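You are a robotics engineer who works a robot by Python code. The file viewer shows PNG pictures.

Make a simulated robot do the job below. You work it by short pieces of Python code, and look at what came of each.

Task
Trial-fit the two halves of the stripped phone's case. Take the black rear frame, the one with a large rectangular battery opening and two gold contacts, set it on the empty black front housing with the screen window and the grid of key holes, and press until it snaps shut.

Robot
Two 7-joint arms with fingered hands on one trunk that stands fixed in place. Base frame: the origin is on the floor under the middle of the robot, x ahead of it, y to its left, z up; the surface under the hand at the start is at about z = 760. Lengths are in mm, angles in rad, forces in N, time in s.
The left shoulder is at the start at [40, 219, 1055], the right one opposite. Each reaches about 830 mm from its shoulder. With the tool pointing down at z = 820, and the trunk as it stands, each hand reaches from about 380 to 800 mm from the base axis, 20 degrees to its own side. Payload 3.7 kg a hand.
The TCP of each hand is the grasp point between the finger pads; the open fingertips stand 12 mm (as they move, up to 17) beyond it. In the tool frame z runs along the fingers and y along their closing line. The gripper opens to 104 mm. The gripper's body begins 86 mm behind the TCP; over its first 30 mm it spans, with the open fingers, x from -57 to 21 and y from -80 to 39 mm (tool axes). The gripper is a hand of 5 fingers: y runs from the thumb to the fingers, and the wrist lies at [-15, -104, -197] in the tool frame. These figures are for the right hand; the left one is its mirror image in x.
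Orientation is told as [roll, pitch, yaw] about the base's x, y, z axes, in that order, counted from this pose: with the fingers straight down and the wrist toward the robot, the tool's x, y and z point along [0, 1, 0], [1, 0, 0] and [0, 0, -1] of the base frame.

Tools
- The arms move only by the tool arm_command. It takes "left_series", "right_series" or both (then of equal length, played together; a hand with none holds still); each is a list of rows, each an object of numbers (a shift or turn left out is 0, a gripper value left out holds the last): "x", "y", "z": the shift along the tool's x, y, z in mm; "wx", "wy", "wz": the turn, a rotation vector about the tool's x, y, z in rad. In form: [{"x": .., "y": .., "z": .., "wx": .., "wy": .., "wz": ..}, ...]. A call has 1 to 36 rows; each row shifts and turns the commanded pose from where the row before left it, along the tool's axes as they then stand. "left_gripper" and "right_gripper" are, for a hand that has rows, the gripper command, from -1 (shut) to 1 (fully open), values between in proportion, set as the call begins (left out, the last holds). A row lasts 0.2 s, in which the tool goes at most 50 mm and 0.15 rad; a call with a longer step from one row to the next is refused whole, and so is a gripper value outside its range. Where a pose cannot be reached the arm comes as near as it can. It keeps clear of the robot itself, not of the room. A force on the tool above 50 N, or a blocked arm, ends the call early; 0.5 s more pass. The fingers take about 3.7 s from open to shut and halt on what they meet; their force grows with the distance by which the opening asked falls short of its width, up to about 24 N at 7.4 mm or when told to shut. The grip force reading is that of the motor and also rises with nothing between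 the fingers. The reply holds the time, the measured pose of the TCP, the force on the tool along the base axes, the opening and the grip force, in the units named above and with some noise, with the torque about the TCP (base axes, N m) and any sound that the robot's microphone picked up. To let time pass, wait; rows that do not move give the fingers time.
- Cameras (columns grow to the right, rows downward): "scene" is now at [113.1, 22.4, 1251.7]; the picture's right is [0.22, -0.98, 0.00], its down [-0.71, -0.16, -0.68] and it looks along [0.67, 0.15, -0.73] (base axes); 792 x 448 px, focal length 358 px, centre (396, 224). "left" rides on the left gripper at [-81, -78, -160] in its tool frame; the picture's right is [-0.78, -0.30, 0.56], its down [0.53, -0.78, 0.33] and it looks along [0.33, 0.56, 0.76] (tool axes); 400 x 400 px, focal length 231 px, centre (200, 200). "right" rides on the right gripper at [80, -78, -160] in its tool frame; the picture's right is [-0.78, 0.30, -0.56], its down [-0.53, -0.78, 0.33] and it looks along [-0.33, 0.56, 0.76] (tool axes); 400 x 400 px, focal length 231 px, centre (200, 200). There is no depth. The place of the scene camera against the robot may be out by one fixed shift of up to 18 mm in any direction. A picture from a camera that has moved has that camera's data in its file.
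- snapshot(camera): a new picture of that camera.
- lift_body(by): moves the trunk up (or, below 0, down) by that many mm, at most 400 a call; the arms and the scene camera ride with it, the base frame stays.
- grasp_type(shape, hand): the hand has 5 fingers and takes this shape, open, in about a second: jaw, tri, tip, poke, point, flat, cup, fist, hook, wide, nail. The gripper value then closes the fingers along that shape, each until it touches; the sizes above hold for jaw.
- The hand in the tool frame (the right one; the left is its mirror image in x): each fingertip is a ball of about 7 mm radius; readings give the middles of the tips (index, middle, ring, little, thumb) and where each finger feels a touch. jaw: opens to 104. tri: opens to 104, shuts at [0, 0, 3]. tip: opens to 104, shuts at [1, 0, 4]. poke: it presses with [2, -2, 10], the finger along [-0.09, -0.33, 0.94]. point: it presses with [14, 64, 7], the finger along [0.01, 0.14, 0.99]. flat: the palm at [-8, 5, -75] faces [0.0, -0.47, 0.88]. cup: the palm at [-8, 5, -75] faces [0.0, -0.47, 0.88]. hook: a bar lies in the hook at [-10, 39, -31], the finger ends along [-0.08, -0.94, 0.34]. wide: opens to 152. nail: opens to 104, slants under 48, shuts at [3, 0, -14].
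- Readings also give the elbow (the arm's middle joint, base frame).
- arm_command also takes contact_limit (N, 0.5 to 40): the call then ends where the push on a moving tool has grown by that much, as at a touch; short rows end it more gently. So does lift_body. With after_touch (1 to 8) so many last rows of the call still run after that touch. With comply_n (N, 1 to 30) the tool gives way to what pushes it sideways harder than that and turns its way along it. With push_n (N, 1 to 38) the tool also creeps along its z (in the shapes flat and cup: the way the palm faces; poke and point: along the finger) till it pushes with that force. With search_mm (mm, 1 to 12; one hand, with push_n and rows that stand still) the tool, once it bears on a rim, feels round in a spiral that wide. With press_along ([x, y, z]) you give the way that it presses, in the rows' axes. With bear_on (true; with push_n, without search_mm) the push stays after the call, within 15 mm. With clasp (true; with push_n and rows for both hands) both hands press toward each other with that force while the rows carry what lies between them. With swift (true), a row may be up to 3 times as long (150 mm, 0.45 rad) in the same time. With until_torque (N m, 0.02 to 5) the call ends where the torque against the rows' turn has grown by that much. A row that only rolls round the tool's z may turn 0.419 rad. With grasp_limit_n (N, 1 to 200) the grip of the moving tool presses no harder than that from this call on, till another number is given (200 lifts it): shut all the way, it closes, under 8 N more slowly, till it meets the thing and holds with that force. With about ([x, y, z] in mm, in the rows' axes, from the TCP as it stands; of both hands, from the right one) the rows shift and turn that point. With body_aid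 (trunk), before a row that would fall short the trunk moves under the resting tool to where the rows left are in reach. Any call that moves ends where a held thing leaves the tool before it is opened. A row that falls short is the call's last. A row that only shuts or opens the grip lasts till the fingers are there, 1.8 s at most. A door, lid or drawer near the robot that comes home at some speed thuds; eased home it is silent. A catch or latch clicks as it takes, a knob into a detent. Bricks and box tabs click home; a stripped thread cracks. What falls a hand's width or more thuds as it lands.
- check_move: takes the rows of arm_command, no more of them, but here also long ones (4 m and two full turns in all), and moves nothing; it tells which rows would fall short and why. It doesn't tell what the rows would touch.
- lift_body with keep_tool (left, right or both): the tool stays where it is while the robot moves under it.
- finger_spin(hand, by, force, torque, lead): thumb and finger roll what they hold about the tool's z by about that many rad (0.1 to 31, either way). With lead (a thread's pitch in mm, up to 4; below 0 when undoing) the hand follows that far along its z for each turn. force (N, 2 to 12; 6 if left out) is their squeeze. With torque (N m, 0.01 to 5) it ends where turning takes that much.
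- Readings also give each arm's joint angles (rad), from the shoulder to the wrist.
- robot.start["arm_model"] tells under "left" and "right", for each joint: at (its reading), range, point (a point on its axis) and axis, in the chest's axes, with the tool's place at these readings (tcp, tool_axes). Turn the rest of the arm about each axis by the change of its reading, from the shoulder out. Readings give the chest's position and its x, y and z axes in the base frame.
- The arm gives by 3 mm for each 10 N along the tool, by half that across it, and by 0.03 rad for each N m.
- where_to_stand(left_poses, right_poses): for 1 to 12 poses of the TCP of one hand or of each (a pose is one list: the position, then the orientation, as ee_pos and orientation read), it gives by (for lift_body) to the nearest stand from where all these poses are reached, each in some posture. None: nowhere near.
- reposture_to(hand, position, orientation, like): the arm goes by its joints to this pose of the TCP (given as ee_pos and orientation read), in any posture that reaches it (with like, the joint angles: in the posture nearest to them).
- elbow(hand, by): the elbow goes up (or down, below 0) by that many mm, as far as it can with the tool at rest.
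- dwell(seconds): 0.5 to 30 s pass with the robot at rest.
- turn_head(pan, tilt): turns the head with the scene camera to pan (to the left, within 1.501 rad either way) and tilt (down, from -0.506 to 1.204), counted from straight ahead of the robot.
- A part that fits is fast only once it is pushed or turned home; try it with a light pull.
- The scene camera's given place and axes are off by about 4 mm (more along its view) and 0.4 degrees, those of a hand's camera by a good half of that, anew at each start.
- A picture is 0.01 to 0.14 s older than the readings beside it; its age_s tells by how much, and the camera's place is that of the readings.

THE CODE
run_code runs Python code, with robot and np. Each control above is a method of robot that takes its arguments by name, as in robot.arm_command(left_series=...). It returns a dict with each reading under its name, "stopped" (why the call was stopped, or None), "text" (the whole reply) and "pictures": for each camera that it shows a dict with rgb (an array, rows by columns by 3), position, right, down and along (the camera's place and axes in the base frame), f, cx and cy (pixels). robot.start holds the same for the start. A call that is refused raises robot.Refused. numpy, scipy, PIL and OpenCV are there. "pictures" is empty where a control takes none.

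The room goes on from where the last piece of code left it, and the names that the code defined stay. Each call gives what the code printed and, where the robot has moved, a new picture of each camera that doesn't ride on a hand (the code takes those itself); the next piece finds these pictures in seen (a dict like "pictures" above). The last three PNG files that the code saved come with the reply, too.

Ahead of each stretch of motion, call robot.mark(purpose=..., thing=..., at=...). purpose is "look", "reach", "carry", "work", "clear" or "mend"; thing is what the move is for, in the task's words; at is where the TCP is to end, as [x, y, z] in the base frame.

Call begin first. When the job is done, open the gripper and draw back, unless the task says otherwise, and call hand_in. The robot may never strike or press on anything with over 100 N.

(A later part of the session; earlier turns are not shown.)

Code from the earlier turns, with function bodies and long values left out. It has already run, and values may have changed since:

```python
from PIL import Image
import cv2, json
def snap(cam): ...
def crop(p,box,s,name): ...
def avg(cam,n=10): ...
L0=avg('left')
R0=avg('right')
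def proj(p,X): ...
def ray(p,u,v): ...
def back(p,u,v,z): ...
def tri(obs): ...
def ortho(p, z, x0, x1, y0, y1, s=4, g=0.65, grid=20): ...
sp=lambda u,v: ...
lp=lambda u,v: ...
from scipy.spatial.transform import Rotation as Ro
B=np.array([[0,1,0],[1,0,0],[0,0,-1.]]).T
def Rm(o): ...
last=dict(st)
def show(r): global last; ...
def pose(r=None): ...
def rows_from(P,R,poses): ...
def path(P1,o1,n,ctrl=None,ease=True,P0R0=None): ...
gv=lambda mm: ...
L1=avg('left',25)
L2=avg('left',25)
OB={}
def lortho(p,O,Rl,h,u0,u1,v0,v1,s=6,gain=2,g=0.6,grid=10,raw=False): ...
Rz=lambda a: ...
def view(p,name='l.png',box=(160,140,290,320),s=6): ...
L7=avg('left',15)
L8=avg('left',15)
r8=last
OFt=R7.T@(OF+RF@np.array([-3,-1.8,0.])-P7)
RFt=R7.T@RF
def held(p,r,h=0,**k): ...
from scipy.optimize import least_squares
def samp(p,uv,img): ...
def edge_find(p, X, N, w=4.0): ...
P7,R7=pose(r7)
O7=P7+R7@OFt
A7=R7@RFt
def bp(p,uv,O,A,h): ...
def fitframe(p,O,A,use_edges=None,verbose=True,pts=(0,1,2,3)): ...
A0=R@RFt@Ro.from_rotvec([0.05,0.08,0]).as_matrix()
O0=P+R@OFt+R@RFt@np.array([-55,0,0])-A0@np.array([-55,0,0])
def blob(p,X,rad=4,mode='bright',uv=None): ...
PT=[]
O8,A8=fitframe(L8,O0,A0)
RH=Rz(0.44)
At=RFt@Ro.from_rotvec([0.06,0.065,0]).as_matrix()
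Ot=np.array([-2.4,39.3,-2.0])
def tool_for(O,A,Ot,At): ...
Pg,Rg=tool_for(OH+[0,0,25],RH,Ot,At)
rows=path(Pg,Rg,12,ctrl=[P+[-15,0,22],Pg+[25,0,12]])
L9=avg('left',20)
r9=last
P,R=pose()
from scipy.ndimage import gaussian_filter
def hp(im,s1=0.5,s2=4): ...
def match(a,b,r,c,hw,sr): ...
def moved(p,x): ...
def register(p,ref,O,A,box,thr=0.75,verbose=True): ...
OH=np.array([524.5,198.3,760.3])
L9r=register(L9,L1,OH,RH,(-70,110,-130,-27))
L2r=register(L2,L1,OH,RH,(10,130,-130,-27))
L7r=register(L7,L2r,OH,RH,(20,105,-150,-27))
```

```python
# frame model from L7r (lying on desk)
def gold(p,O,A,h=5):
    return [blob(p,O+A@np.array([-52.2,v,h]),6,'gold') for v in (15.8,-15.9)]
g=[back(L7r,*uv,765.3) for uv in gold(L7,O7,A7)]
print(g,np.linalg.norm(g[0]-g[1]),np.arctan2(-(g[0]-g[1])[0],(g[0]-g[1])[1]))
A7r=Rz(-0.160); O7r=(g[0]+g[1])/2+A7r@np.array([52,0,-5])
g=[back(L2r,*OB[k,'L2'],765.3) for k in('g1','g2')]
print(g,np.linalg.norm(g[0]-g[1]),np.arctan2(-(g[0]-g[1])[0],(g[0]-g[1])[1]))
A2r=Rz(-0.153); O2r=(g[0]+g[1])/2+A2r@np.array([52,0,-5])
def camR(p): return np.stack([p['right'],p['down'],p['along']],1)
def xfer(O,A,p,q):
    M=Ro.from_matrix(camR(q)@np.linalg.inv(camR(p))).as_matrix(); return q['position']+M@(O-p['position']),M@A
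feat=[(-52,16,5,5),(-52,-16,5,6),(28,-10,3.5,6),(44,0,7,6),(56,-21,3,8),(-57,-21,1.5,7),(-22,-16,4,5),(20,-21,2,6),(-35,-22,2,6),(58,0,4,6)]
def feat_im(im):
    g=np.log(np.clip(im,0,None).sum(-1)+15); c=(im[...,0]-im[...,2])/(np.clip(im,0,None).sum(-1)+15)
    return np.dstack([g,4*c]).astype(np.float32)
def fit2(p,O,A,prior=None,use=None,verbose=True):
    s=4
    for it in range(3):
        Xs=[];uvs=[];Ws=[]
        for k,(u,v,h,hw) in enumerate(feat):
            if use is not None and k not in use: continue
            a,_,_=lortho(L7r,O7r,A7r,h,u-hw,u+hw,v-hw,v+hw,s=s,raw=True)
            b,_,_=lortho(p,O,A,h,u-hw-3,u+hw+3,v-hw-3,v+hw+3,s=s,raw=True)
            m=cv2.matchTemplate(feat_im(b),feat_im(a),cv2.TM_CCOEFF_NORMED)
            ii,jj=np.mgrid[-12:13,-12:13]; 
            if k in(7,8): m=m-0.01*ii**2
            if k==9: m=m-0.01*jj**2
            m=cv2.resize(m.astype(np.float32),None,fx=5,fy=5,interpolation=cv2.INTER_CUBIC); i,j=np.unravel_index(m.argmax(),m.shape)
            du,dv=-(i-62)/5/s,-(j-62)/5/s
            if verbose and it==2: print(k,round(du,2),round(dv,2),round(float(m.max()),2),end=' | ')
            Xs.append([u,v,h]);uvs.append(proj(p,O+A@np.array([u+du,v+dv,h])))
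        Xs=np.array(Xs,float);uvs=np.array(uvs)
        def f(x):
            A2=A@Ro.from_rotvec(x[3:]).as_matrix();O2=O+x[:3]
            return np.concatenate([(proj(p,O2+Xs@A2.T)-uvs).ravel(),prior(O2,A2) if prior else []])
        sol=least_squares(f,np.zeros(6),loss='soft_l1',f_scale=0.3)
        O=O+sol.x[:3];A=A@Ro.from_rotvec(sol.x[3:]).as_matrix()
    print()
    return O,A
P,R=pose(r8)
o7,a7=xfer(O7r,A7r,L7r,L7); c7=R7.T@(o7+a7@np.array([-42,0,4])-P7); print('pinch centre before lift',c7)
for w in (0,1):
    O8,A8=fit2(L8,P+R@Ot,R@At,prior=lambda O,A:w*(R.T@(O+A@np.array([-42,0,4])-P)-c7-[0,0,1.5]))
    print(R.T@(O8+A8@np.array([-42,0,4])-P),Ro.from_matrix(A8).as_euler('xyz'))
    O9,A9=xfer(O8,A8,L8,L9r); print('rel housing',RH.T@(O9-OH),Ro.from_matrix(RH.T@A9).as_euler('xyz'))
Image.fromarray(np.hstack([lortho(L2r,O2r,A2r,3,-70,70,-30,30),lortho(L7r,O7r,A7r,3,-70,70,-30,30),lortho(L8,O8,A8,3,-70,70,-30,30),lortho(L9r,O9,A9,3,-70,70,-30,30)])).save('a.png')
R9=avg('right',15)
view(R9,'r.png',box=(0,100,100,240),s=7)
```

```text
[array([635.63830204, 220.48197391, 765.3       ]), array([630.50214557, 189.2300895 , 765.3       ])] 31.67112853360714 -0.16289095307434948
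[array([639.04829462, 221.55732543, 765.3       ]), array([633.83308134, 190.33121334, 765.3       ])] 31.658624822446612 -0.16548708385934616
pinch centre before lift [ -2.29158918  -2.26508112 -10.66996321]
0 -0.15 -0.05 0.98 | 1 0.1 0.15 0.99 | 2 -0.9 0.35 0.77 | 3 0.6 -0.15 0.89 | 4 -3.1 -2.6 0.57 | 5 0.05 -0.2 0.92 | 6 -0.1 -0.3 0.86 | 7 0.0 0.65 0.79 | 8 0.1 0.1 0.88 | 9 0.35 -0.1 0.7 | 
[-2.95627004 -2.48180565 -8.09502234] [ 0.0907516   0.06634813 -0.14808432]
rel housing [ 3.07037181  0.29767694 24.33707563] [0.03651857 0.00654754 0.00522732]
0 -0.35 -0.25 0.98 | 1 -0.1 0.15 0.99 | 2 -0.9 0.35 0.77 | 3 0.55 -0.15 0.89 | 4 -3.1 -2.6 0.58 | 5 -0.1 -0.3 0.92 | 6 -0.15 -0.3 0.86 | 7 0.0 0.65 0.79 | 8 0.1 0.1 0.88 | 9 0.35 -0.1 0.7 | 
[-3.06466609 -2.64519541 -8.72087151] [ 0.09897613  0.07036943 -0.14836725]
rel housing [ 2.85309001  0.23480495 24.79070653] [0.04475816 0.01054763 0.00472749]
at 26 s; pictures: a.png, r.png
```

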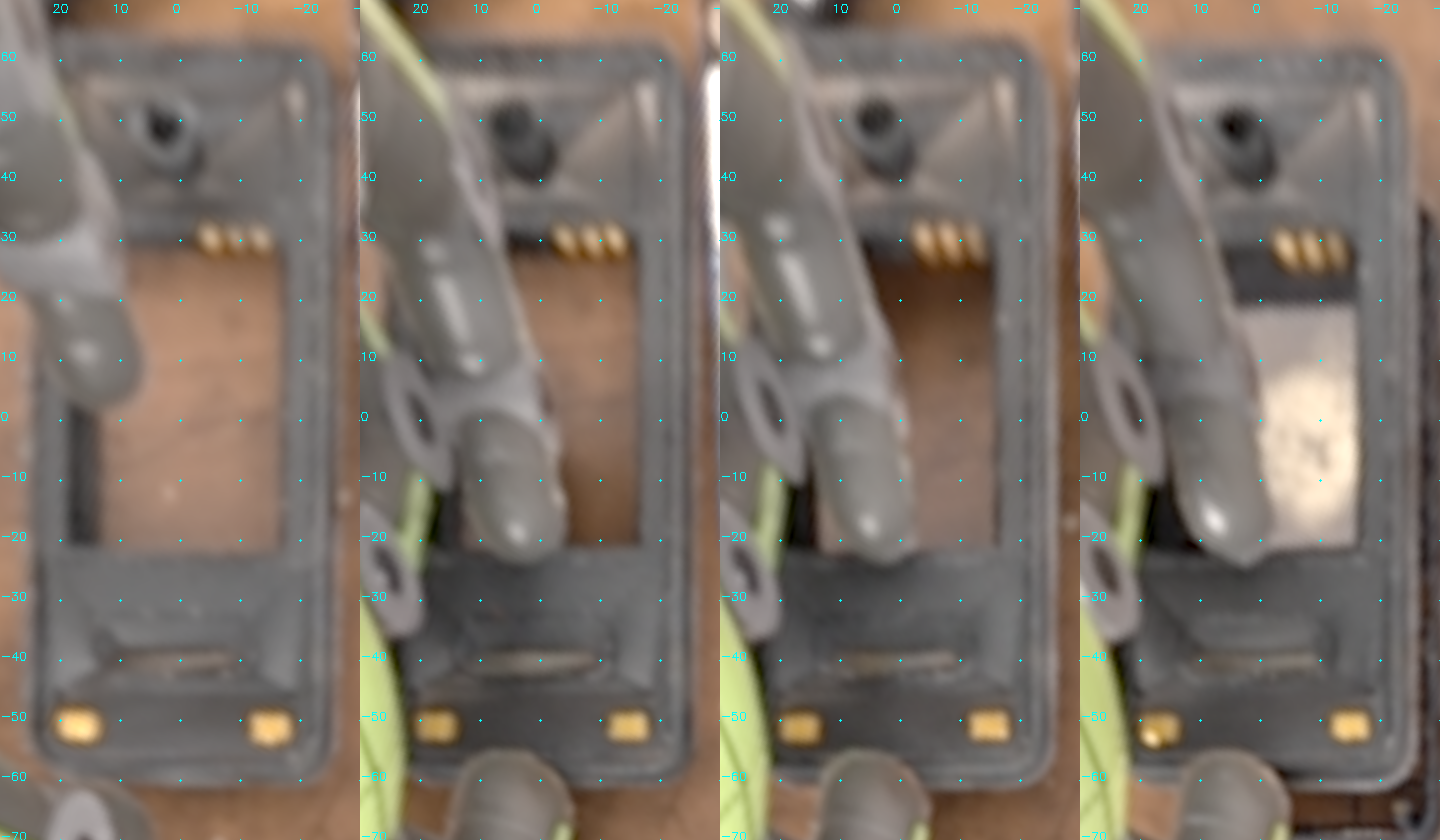

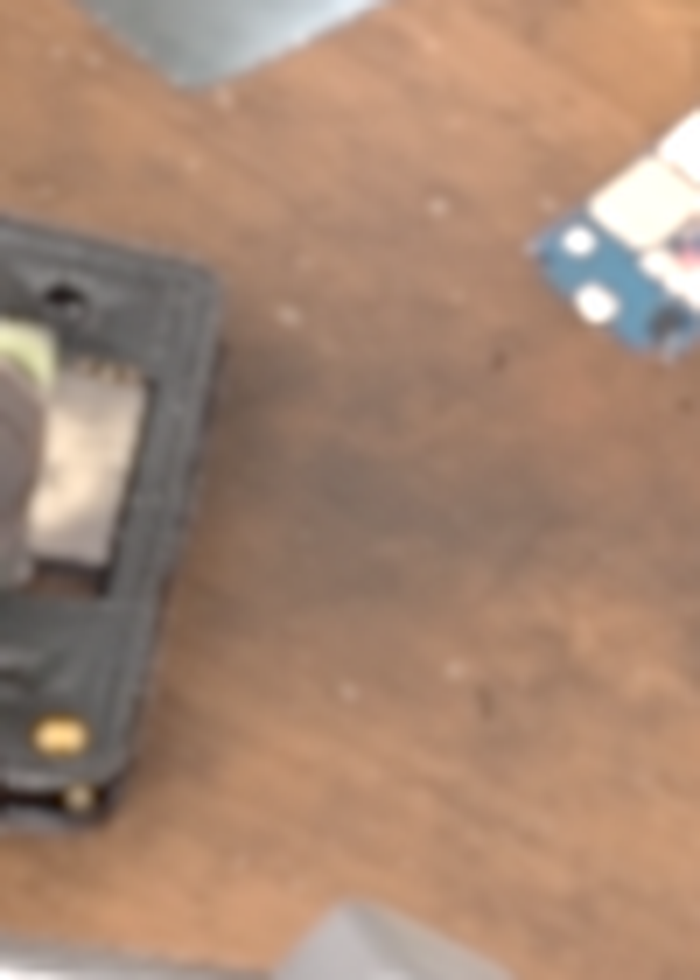

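```python
def correct(r,pr,praw,O,A,Og,Ag):
    # true tool pose (in registered frame), goal so that frame (O,A)->(Og,Ag); returns start, goal
    P,R=pose(r); Pt,Rt=xfer(P,R,praw,pr)
    M=Ag@A.T
    return (Pt,Rt),(Og+M@(Pt-O),M@Rt)
s0,g0=correct(r9,L9r,L9,O9,A9,OH+RH@np.array([0,-0.3,12]),RH@Ro.from_rotvec([0.012,0.003,0]).as_matrix())
rows=path(g0[0],g0[1],5,P0R0=s0)
show(robot.arm_command(left_series=rows))
import warnings; warnings.filterwarnings('ignore')
def measure(Oprev,Aprev,pprev,refit=False):
    p=avg('left',20); pr=register(p,L1,OH,RH,(-70,110,-130,-27))
    O,A=xfer(Oprev,Aprev,pprev,pr); print('rel housing',(RH.T@(O-OH)).round(2),Ro.from_matrix(RH.T@A).as_euler('xyz').round(3))
    if refit:
        O,A=fit2(pr,O,A,use=(0,1,3,4,5,7,8,9)); print('refit',(RH.T@(O-OH)).round(2),Ro.from_matrix(RH.T@A).as_euler('xyz').round(3))
    return p,pr,O,A
L10,L10r,O10,A10=measure(O9,A9,L9r); r10=last
view(L10,box=(150,130,290,320))
Image.fromarray(np.hstack([lortho(L10r,O10,A10,3,-70,70,-34,30),lortho(L10r,OH,RH,8.3,-70,70,-34,30),lortho(L10r,OH,RH,12.5,-70,70,-34,30)])).save('a.png')
R10=avg('right',15)
R10r=register(moved(R10,np.array([2,4,0,0,0,0.])),L1,OH,RH,(-50,110,-130,-27))
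Image.fromarray(np.hstack([lortho(moved(R0,np.zeros(6))|{k:R10r[k] for k in('position','right','down','along')},OH,RH,8.3,-70,70,-34,30),lortho(R10r,OH,RH,15,-70,70,-34,30)])).save('r.png')
```

```text
{'t': 27.4, 'stopped': None, 'left_ee_pos': [486.4, 182.7, 766.6], 'left_orientation': [-0.089, -0.067, 0.448], 'left_wrist_force': [-0.5, -1.0, 0.9], 'left_ft_torque': [-0.04, -0.01, 0.02], 'left_opening': 31.4, 'left_grip_force': 5.0, 'left_fingertips': [[-2.3, 23.0, -13.4], [7.7, -3.4, -56.9], [25.4, -5.0, -64.4], [36.6, -6.0, -68.4], [-2.3, -24.7, -15.0]], 'left_elbow': [226.6, 410.4, 886.0]}
  | left_touch: [[1.1, 18.0, -7.3], -, -, -, [1.5, -19.1, -9.0]]
  | left joints allow a turn about the tool's z of: [4.363, -1.396]
175 matches [ 2.7964e+00  1.7049e+00  6.5480e-01 -8.0000e-04  3.5000e-03  2.0000e-04] rms 0.32
rel housing [ 0.58 -0.17 11.93] [0.012 0.003 0.004]
179 matches [ 0.0447  0.0257  0.0015 -0.0004 -0.0011  0.0003] rms 0.15
at 27 s; pictures: scene, l.png, a.png, r.png
```

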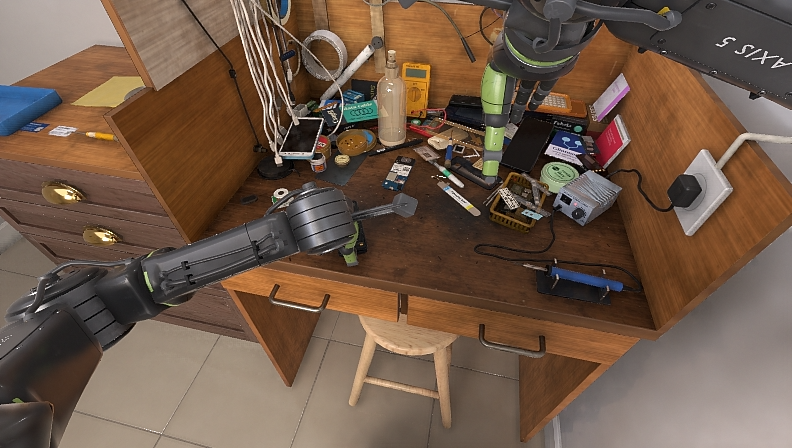

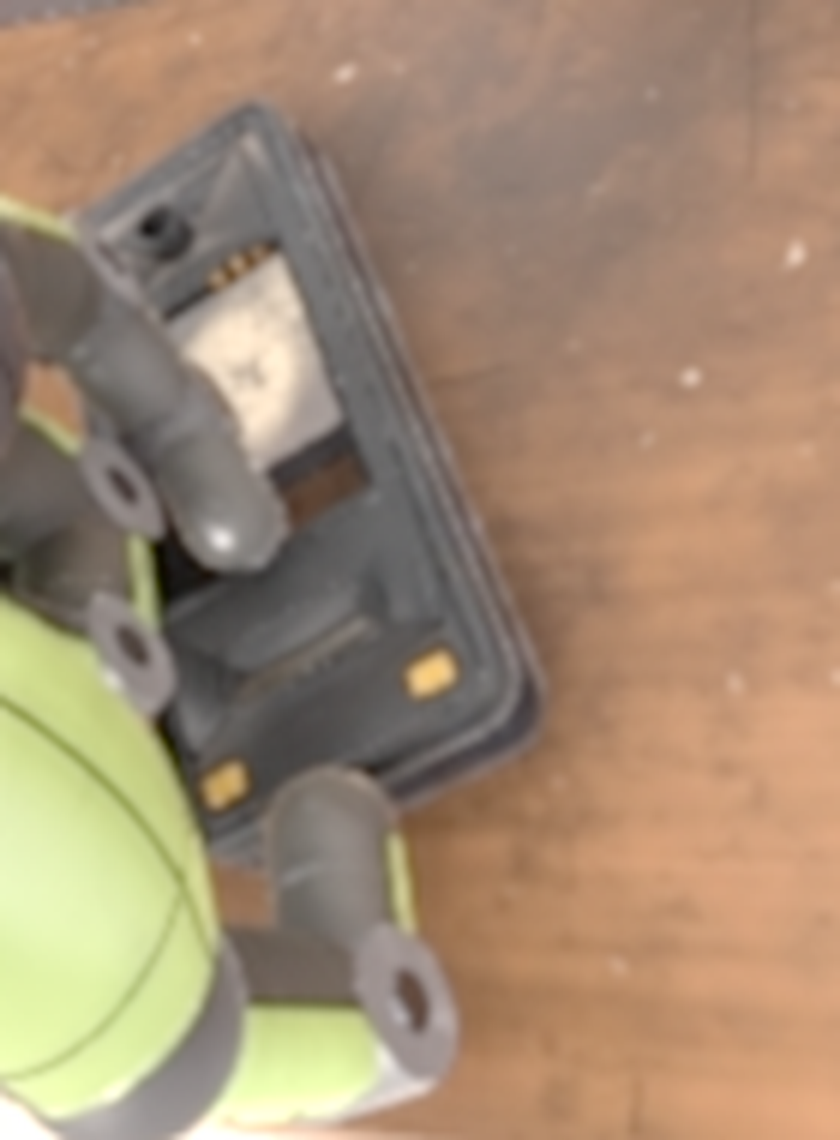

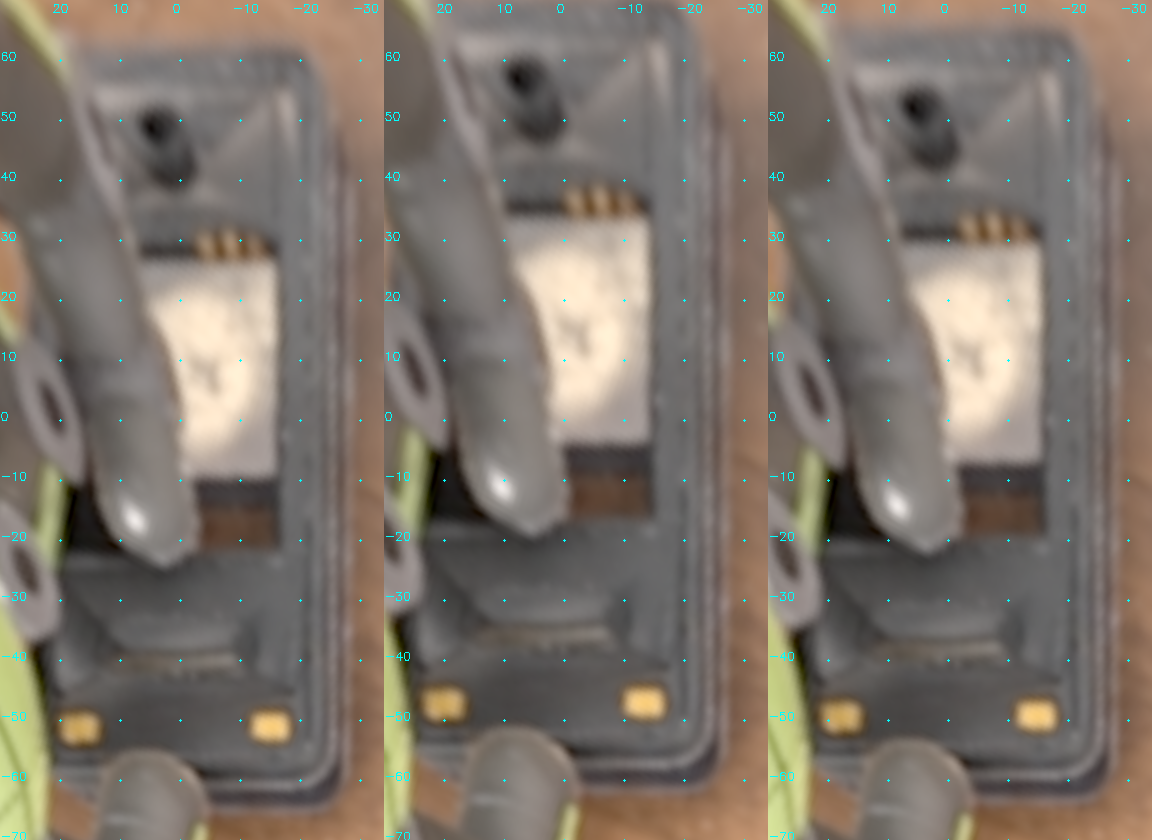

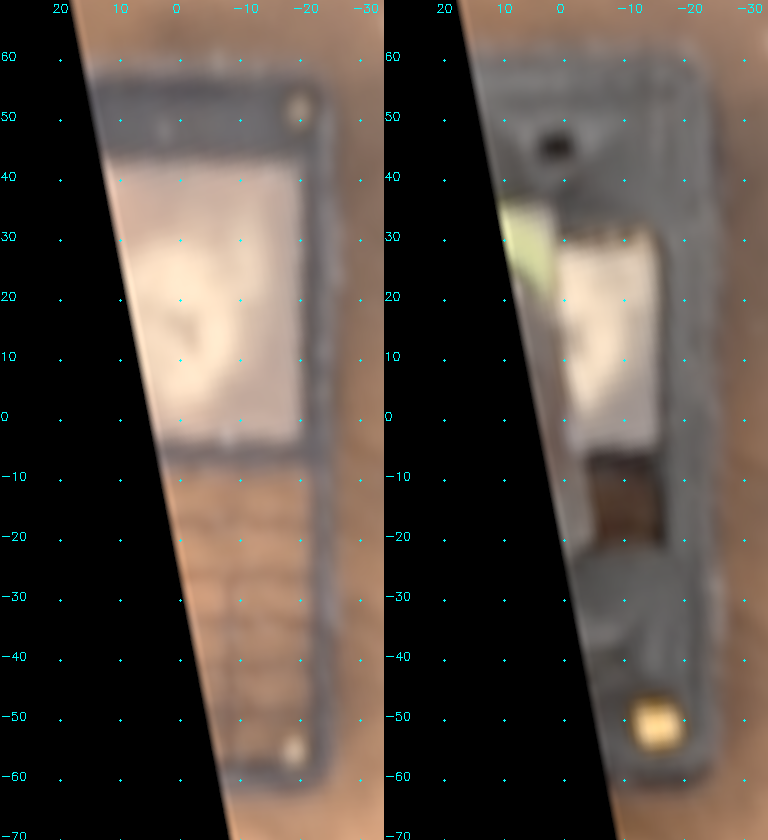

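```python
s0,g1=correct(r10,L10r,L10,O10,A10,OH+RH@np.array([0,-0.5,10]),RH@Ro.from_rotvec([0.012,0.003,0.001]).as_matrix())
g2=(g1[0]+[0,0,-7],g1[1])
rows=path(g1[0],g1[1],2,P0R0=s0,ease=False)+path(g2[0],g2[1],7,P0R0=g1,ease=False)
show(robot.arm_command(left_series=rows,contact_limit=2.5))
L11,L11r,O11,A11=measure(O10,A10,L10r,refit=True); r11=last
view(L11,box=(150,130,290,320))
Image.fromarray(np.hstack([lortho(L11r,O11,A11,3,-70,70,-34,30),lortho(L11r,OH,RH,8.3,-70,70,-34,30),lortho(L11r,OH,RH,0,-70,70,-34,30)])).save('a.png')
def rview(n=15):
    p=avg('right',n); return register(moved(p,np.array([2,4,0,0,0,0.])),L1,OH,RH,(-50,110,-130,-27))
R11r=rview()
Image.fromarray(np.hstack([lortho(R10r,OH,RH,15,-70,70,-34,30),lortho(R11r,OH,RH,11,-70,70,-34,30)])).save('r.png')
```

```text
{'t': 29.0, 'stopped': "stopped in row 6 (left hand): the force on the tool changed by as much as was asked; the commanded pose now lies on the row's line, as far along as the tool got", 'left_ee_pos': [485.3, 181.4, 764.7], 'left_orientation': [-0.089, -0.068, 0.438], 'left_wrist_force': [-0.1, 0.4, 0.8], 'left_ft_torque': [0.03, -0.03, 0.0], 'left_opening': 31.4, 'left_grip_force': 4.4, 'left_fingertips': [[-2.3, 23.2, -14.0], [7.7, -3.4, -56.9], [25.4, -5.0, -64.4], [36.6, -6.0, -68.4], [-2.3, -24.7, -15.0]], 'left_elbow': [228.2, 407.5, 882.6]}
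  | left_touch: [[0.5, 17.4, -9.1], -, -, -, [0.2, -18.9, -9.4]]
  | left joints allow a turn about the tool's z of: [4.363, -1.396]
  | stopped in row 6 (left hand): the force on the tool changed by as much as was asked; the commanded pose now lies on the row's line, as far along as the tool got
176 matches [ 2.4998e+00  6.9510e-01  5.2180e-01 -1.7000e-03  2.8000e-03  0.0000e+00] rms 0.32
rel housing [-0.37 -0.16  9.92] [ 0.012  0.003 -0.005]
0 0.1 -0.05 0.95 | 1 0.35 0.6 0.96 | 3 0.15 -0.1 0.89 | 4 0.65 0.9 0.51 | 5 -1.05 0.0 0.8 | 7 0.05 -0.2 0.56 | 8 0.05 -0.1 0.85 | 9 -0.2 0.05 0.94 | 
refit [-2.06 -1.01 12.14] [ 0.015 -0.009  0.002]
178 matches [ 0.0428  0.0942 -0.2104 -0.0006 -0.0014  0.0006] rms 0.16
at 29 s; pictures: scene, l.png, a.png, r.png
```

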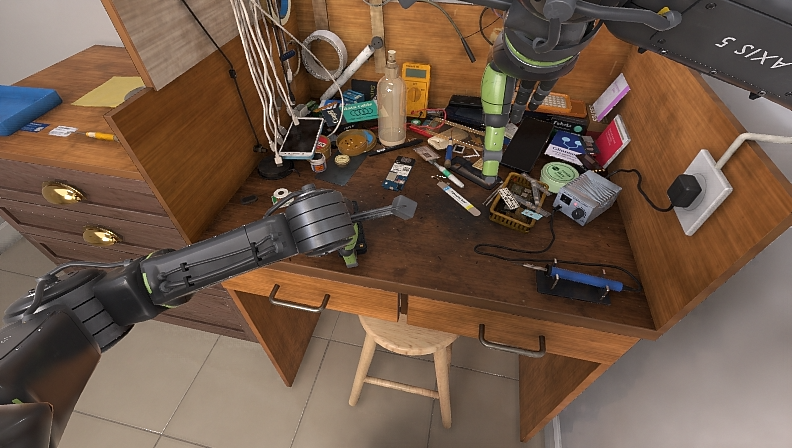

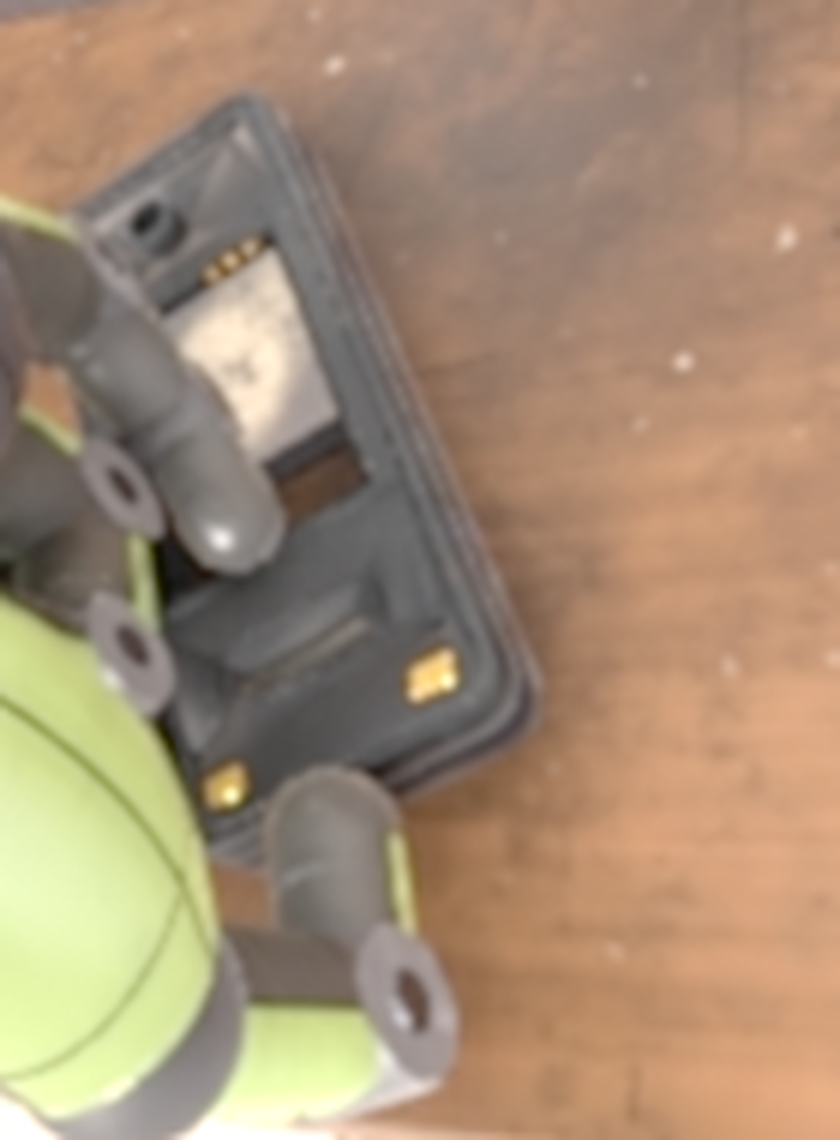

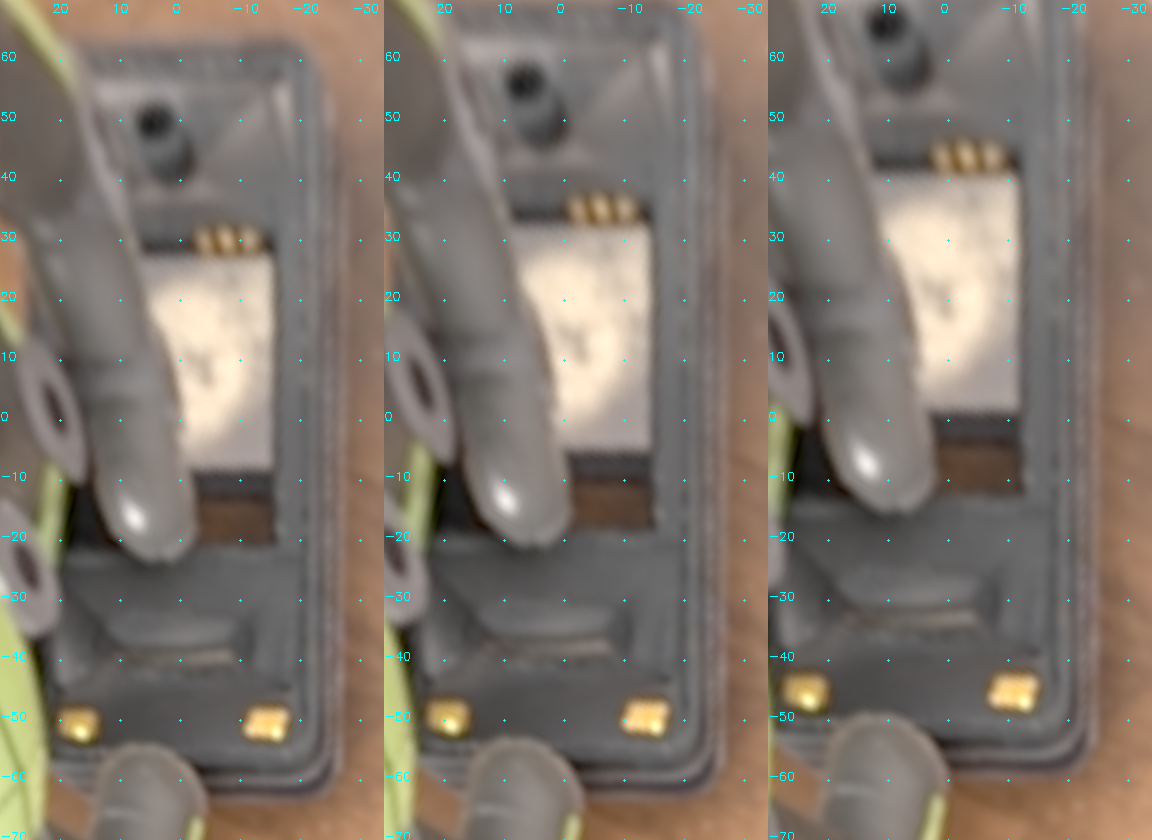

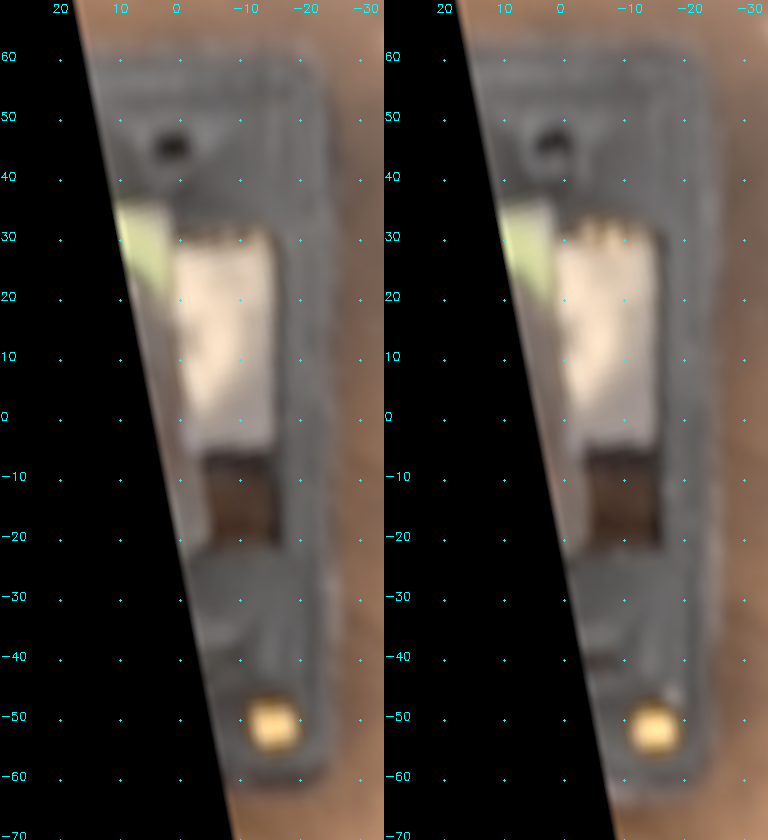

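```python
def loc(X): return (RH.T@(X-OH))
def tri_feats(pl,pr,O,A):
    for q,m,rl,rr in [((-52,-15.85,5),'gold',6,5),((41.5,0,11),'dark',2,2)]:
        X=O+A@np.array(q); a=blob(pl,X,rl,m); b=blob(pr,X,rr,m)
        Y,e=tri([(pl,*a),(pr,*b)]); print(m,loc(Y).round(2),e)
tri_feats(L10r,R10r,O10,A10); tri_feats(L11r,R11r,O11,A11)
R9r=dict(R9)|{k:R10r[k] for k in('position','right','down','along')}
tri_feats(L9r,R9r,O9,A9)
print(loc(L11r['position']),loc(R11r['position']))
Image.fromarray(np.hstack([lortho(p,OH,RH,9,-68,-30,-30,-2,s=16,gain=3,grid=5) for p in (L9r,L10r,L11r)])).save('a.png')
Image.fromarray(np.hstack([lortho(p,OH,RH,9,25,72,-30,-2,s=16,gain=3,grid=5) for p in (L2r,L10r,L11r)])).save('l.png')
Image.fromarray(np.hstack([lortho(L7r,O7r,A7r,0,-68,-30,-30,-2,s=16,gain=3,grid=5),lortho(L8,O8,A8,0,-68,-30,-30,-2,s=16,gain=3,grid=5),lortho(L1,OH,RH,9,-68,-30,-30,-2,s=16,gain=3,grid=5)])).save('r.png')
```

```text
gold [-51.25 -15.82  16.08] [array([-0.1,  0.3]), array([ 0.2, -0.1])]
dark [41.57  0.73 21.59] [array([ 0.3, -0.5]), array([-0.5,  0.1])]
gold [-52.54 -15.49  13.93] [array([-0. ,  0.1]), array([-0., -0.])]
dark [40.41  0.3  21.58] [array([ 0.3, -0.4]), array([-0.4,  0.1])]
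gold [-48.33 -15.26  27.84] [array([-0. ,  0.1]), array([ 0.1, -0. ])]
dark [44.02  1.23 34.  ] [array([ 0.1, -0.1]), array([-0.1,  0. ])]
[-128.58698168  -63.4810464   164.82176811] [-170.63793798  -59.93282637  415.68958456]
at 29 s; pictures: a.png, l.png, r.png
```

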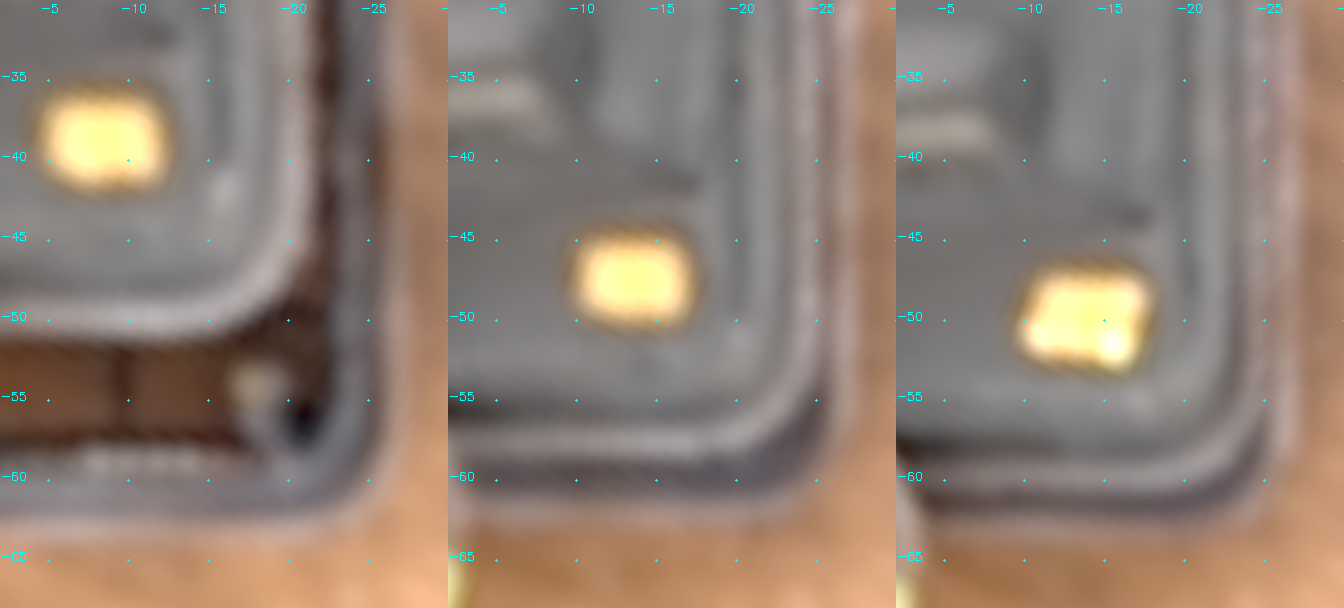

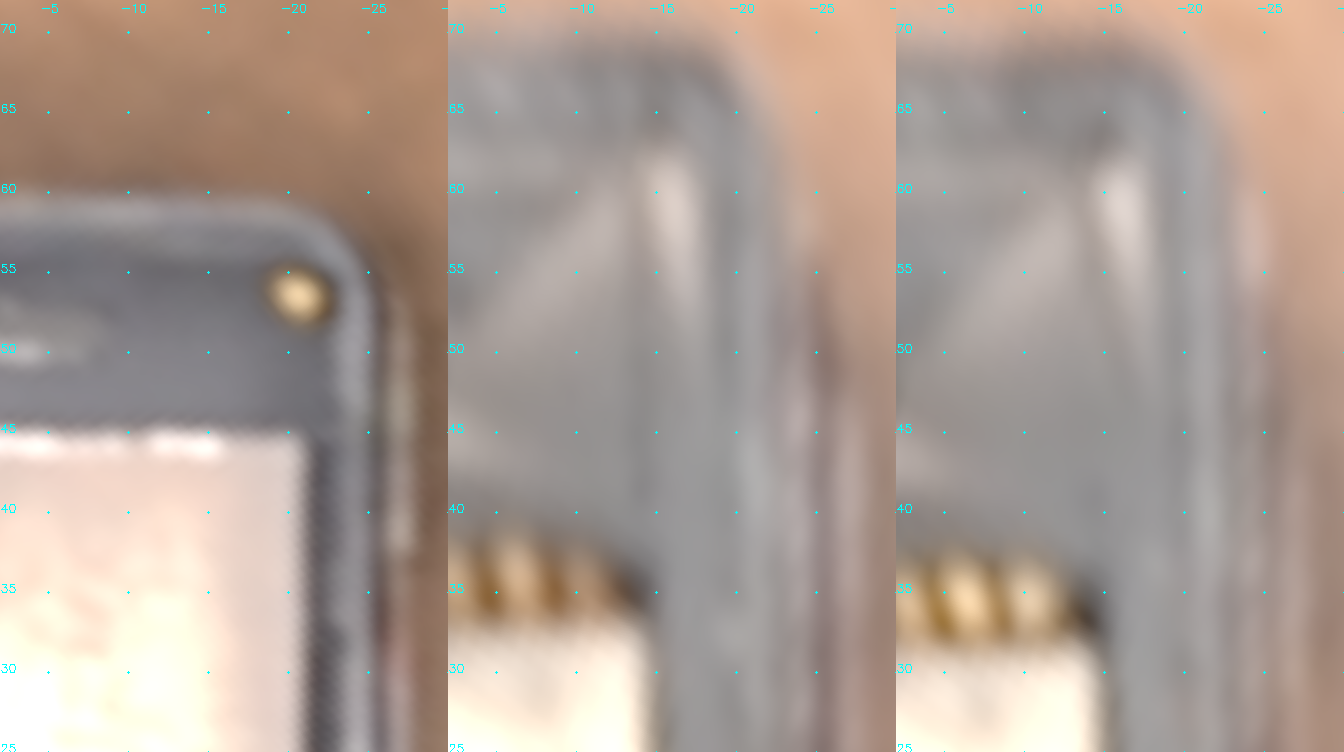

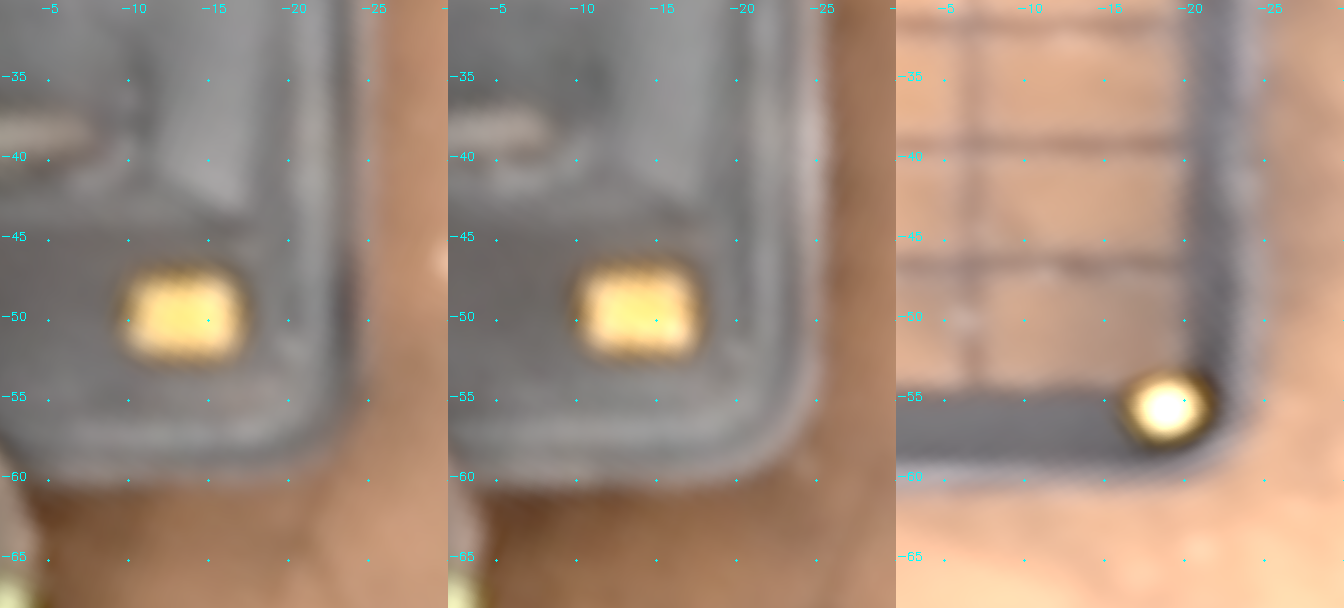

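```python
P,R=pose()
robot.mark(purpose='work',thing='black rear frame',at=[float(P[0]),float(P[1]),float(P[2]-3)])
dn=(R.T@np.array([0,0,-1.])).tolist()
show(robot.arm_command(left_series=[dict() for _ in range(6)],push_n=14,press_along=dn))
L12,L12r,O12,A12=measure(O10,A10,L10r); r12=last
R12r=rview()
tri_feats(L12r,R12r,OH+[0,0,8],RH)
view(L12,box=(150,130,290,320))
Image.fromarray(np.hstack([lortho(p,OH,RH,9,-70,75,-34,30) for p in (L11r,L12r,R12r)])).save('a.png')
```

```text
{'t': 30.5, 'stopped': None, 'left_ee_pos': [486.3, 182.1, 757.1], 'left_orientation': [-0.095, -0.075, 0.438], 'left_wrist_force': [-2.4, 0.1, 9.5], 'left_ft_torque': [0.03, 0.0, 0.02], 'left_opening': 33.0, 'left_grip_force': 5.2, 'left_fingertips': [[-2.3, 23.2, -14.0], [7.7, -3.4, -56.9], [25.4, -5.0, -64.4], [36.6, -6.0, -68.4], [-2.0, -24.4, -16.4]], 'left_elbow': [222.7, 409.4, 884.8]}
  | left_mean force: [-1.11, 0.01, 7.31]
  | left_touch: [[-2.4, 17.6, -15.6], -, -, -, [0.0, -19.1, -12.0]]
  | left joints allow a turn about the tool's z of: [4.363, -1.396]
  | heard: snap
176 matches [ 2.2227e+00  2.1207e+00  1.2493e+00 -7.0000e-04  3.8000e-03 -1.2000e-03] rms 0.32
rel housing [-0.17 -0.67  2.86] [ 0.004 -0.005 -0.005]
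179 matches [-1.778e-01  1.656e-01  1.608e-01  1.000e-04  5.000e-04 -4.000e-04] rms 0.17
gold [-53.13 -15.72  14.73] [array([ 0. , -0.1]), array([-0.1,  0.1])]
dark [39.97  0.4  21.31] [array([ 0.3, -0.4]), array([-0.4,  0.1])]
at 30 s; pictures: scene, l.png, a.png
```

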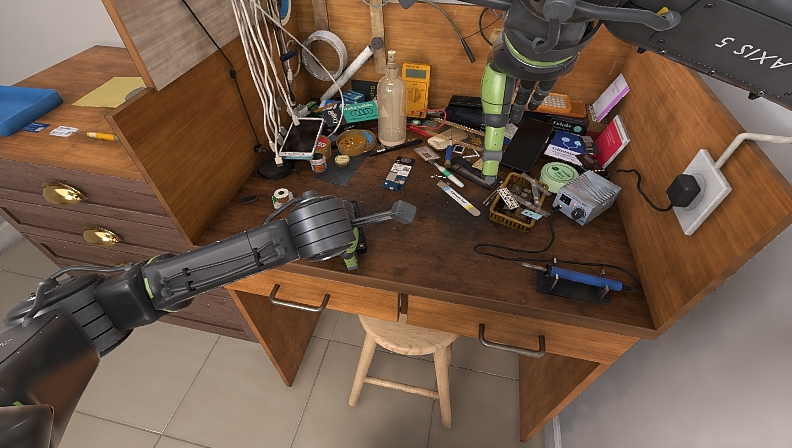

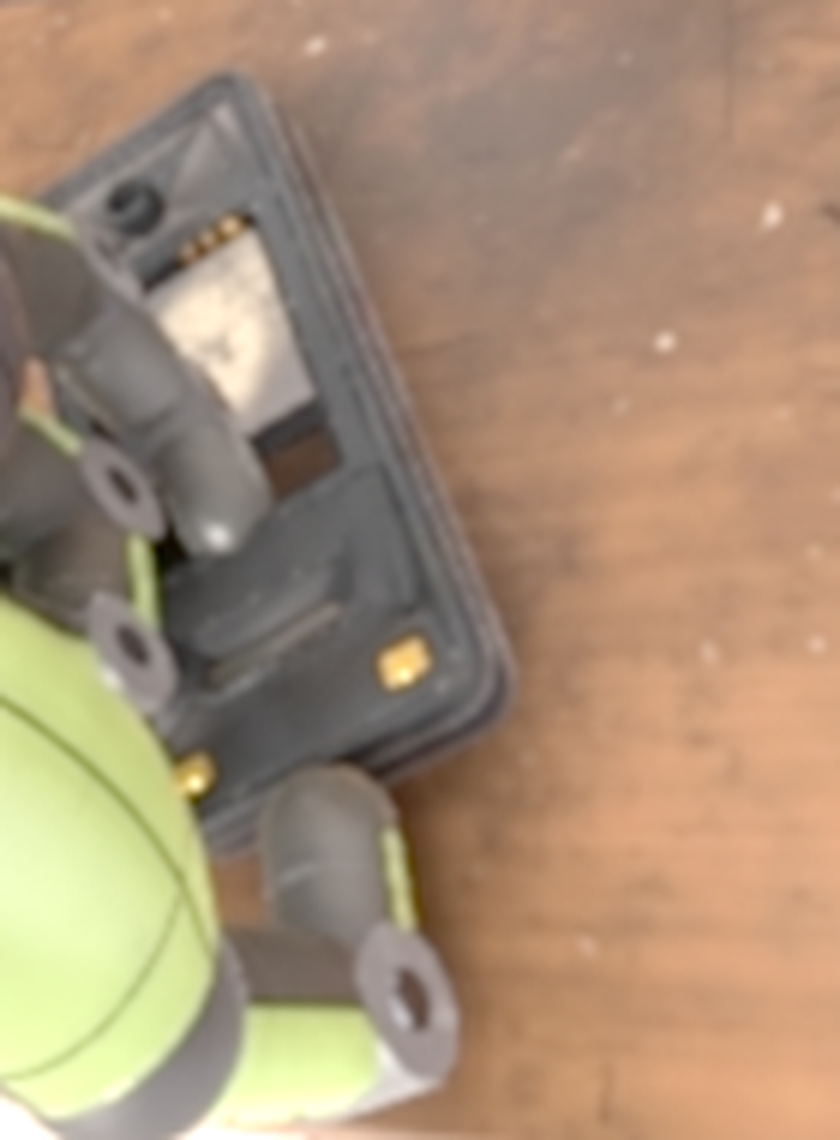

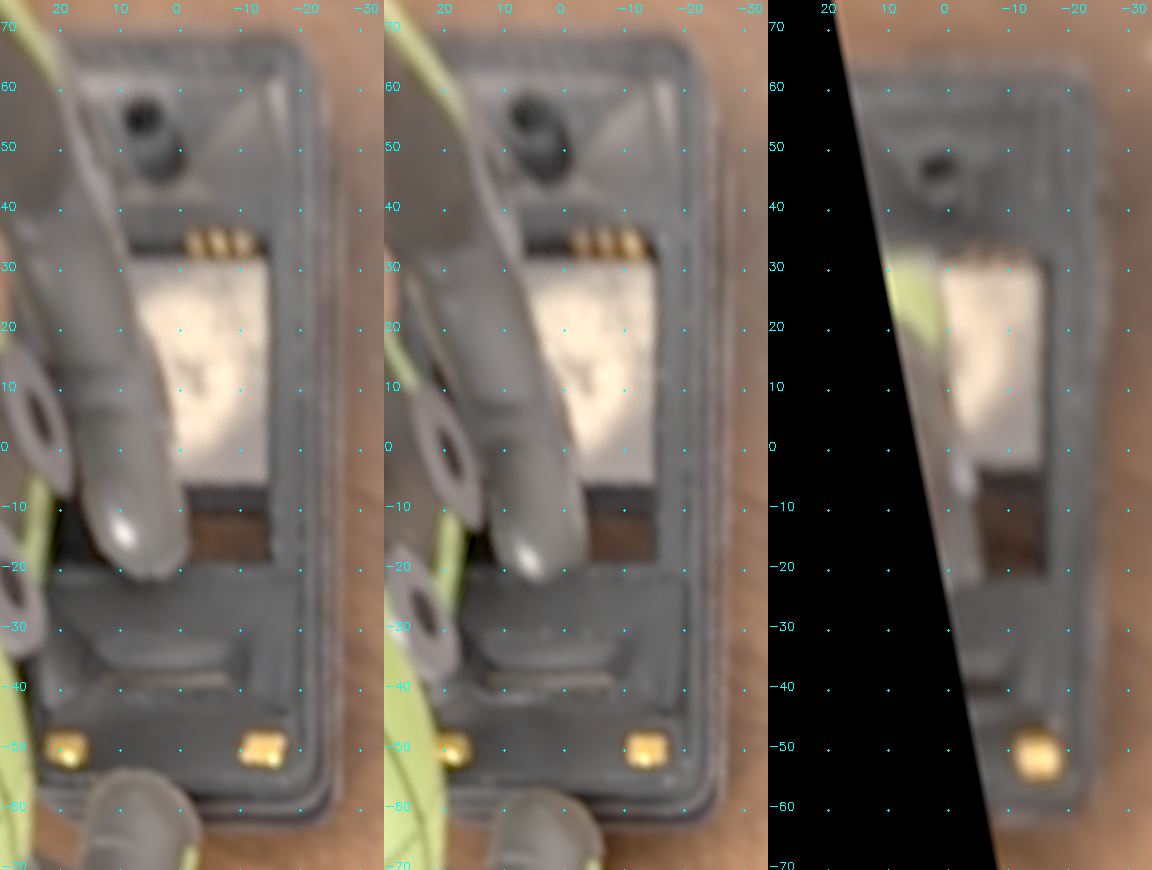

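```python
P,R=pose()
robot.mark(purpose='work',thing='black rear frame',at=[float(P[0]),float(P[1]),float(P[2]+12)])
show(robot.arm_command(left_series=path(P+[0,0,14],R,5)))
L13,L13r,O13,A13=measure(OH+RH@np.array([-0.7,-0.3,9]),RH,L12r); r13=last
R13r=rview()
view(L13,box=(150,130,290,320))
Image.fromarray(np.hstack([lortho(L12r,OH+RH@np.array([-0.7,-0.3,9]),RH,0,-75,75,-38,30),lortho(L13r,O13,A13,0,-75,75,-38,30),lortho(L13r,OH,RH,9,-75,75,-38,30)])).save('a.png')
Image.fromarray(np.hstack([lortho(p,OH,RH,9,-70,75,-34,30) for p in (R12r,R13r)])).save('r.png')
```

```text
{'t': 31.7, 'stopped': None, 'left_ee_pos': [486.0, 181.9, 766.1], 'left_orientation': [-0.091, -0.069, 0.438], 'left_wrist_force': [-0.3, -0.1, -0.1], 'left_ft_torque': [0.01, 0.03, -0.01], 'left_opening': 31.8, 'left_grip_force': 5.2, 'left_fingertips': [[-2.3, 23.2, -14.0], [7.7, -3.4, -56.9], [25.4, -5.0, -64.4], [36.6, -6.0, -68.4], [-1.8, -25.4, -15.4]], 'left_elbow': [225.2, 411.1, 883.1]}
  | left_touch: [[-2.1, 18.8, -14.0], -, -, -, [0.4, -19.3, -10.2]]
  | left joints allow a turn about the tool's z of: [4.363, -1.396]
176 matches [ 2.8501e+00  2.1935e+00  1.4150e-01 -1.9000e-03  2.3000e-03  1.0000e-03] rms 0.29
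rel housing [-1.13  0.23 17.04] [ 0.005  0.006 -0.   ]
179 matches [-2.252e-01  1.365e-01 -3.214e-01  2.000e-04  2.000e-03 -0.000e+00] rms 0.14
at 32 s; pictures: scene, l.png, a.png, r.png
```

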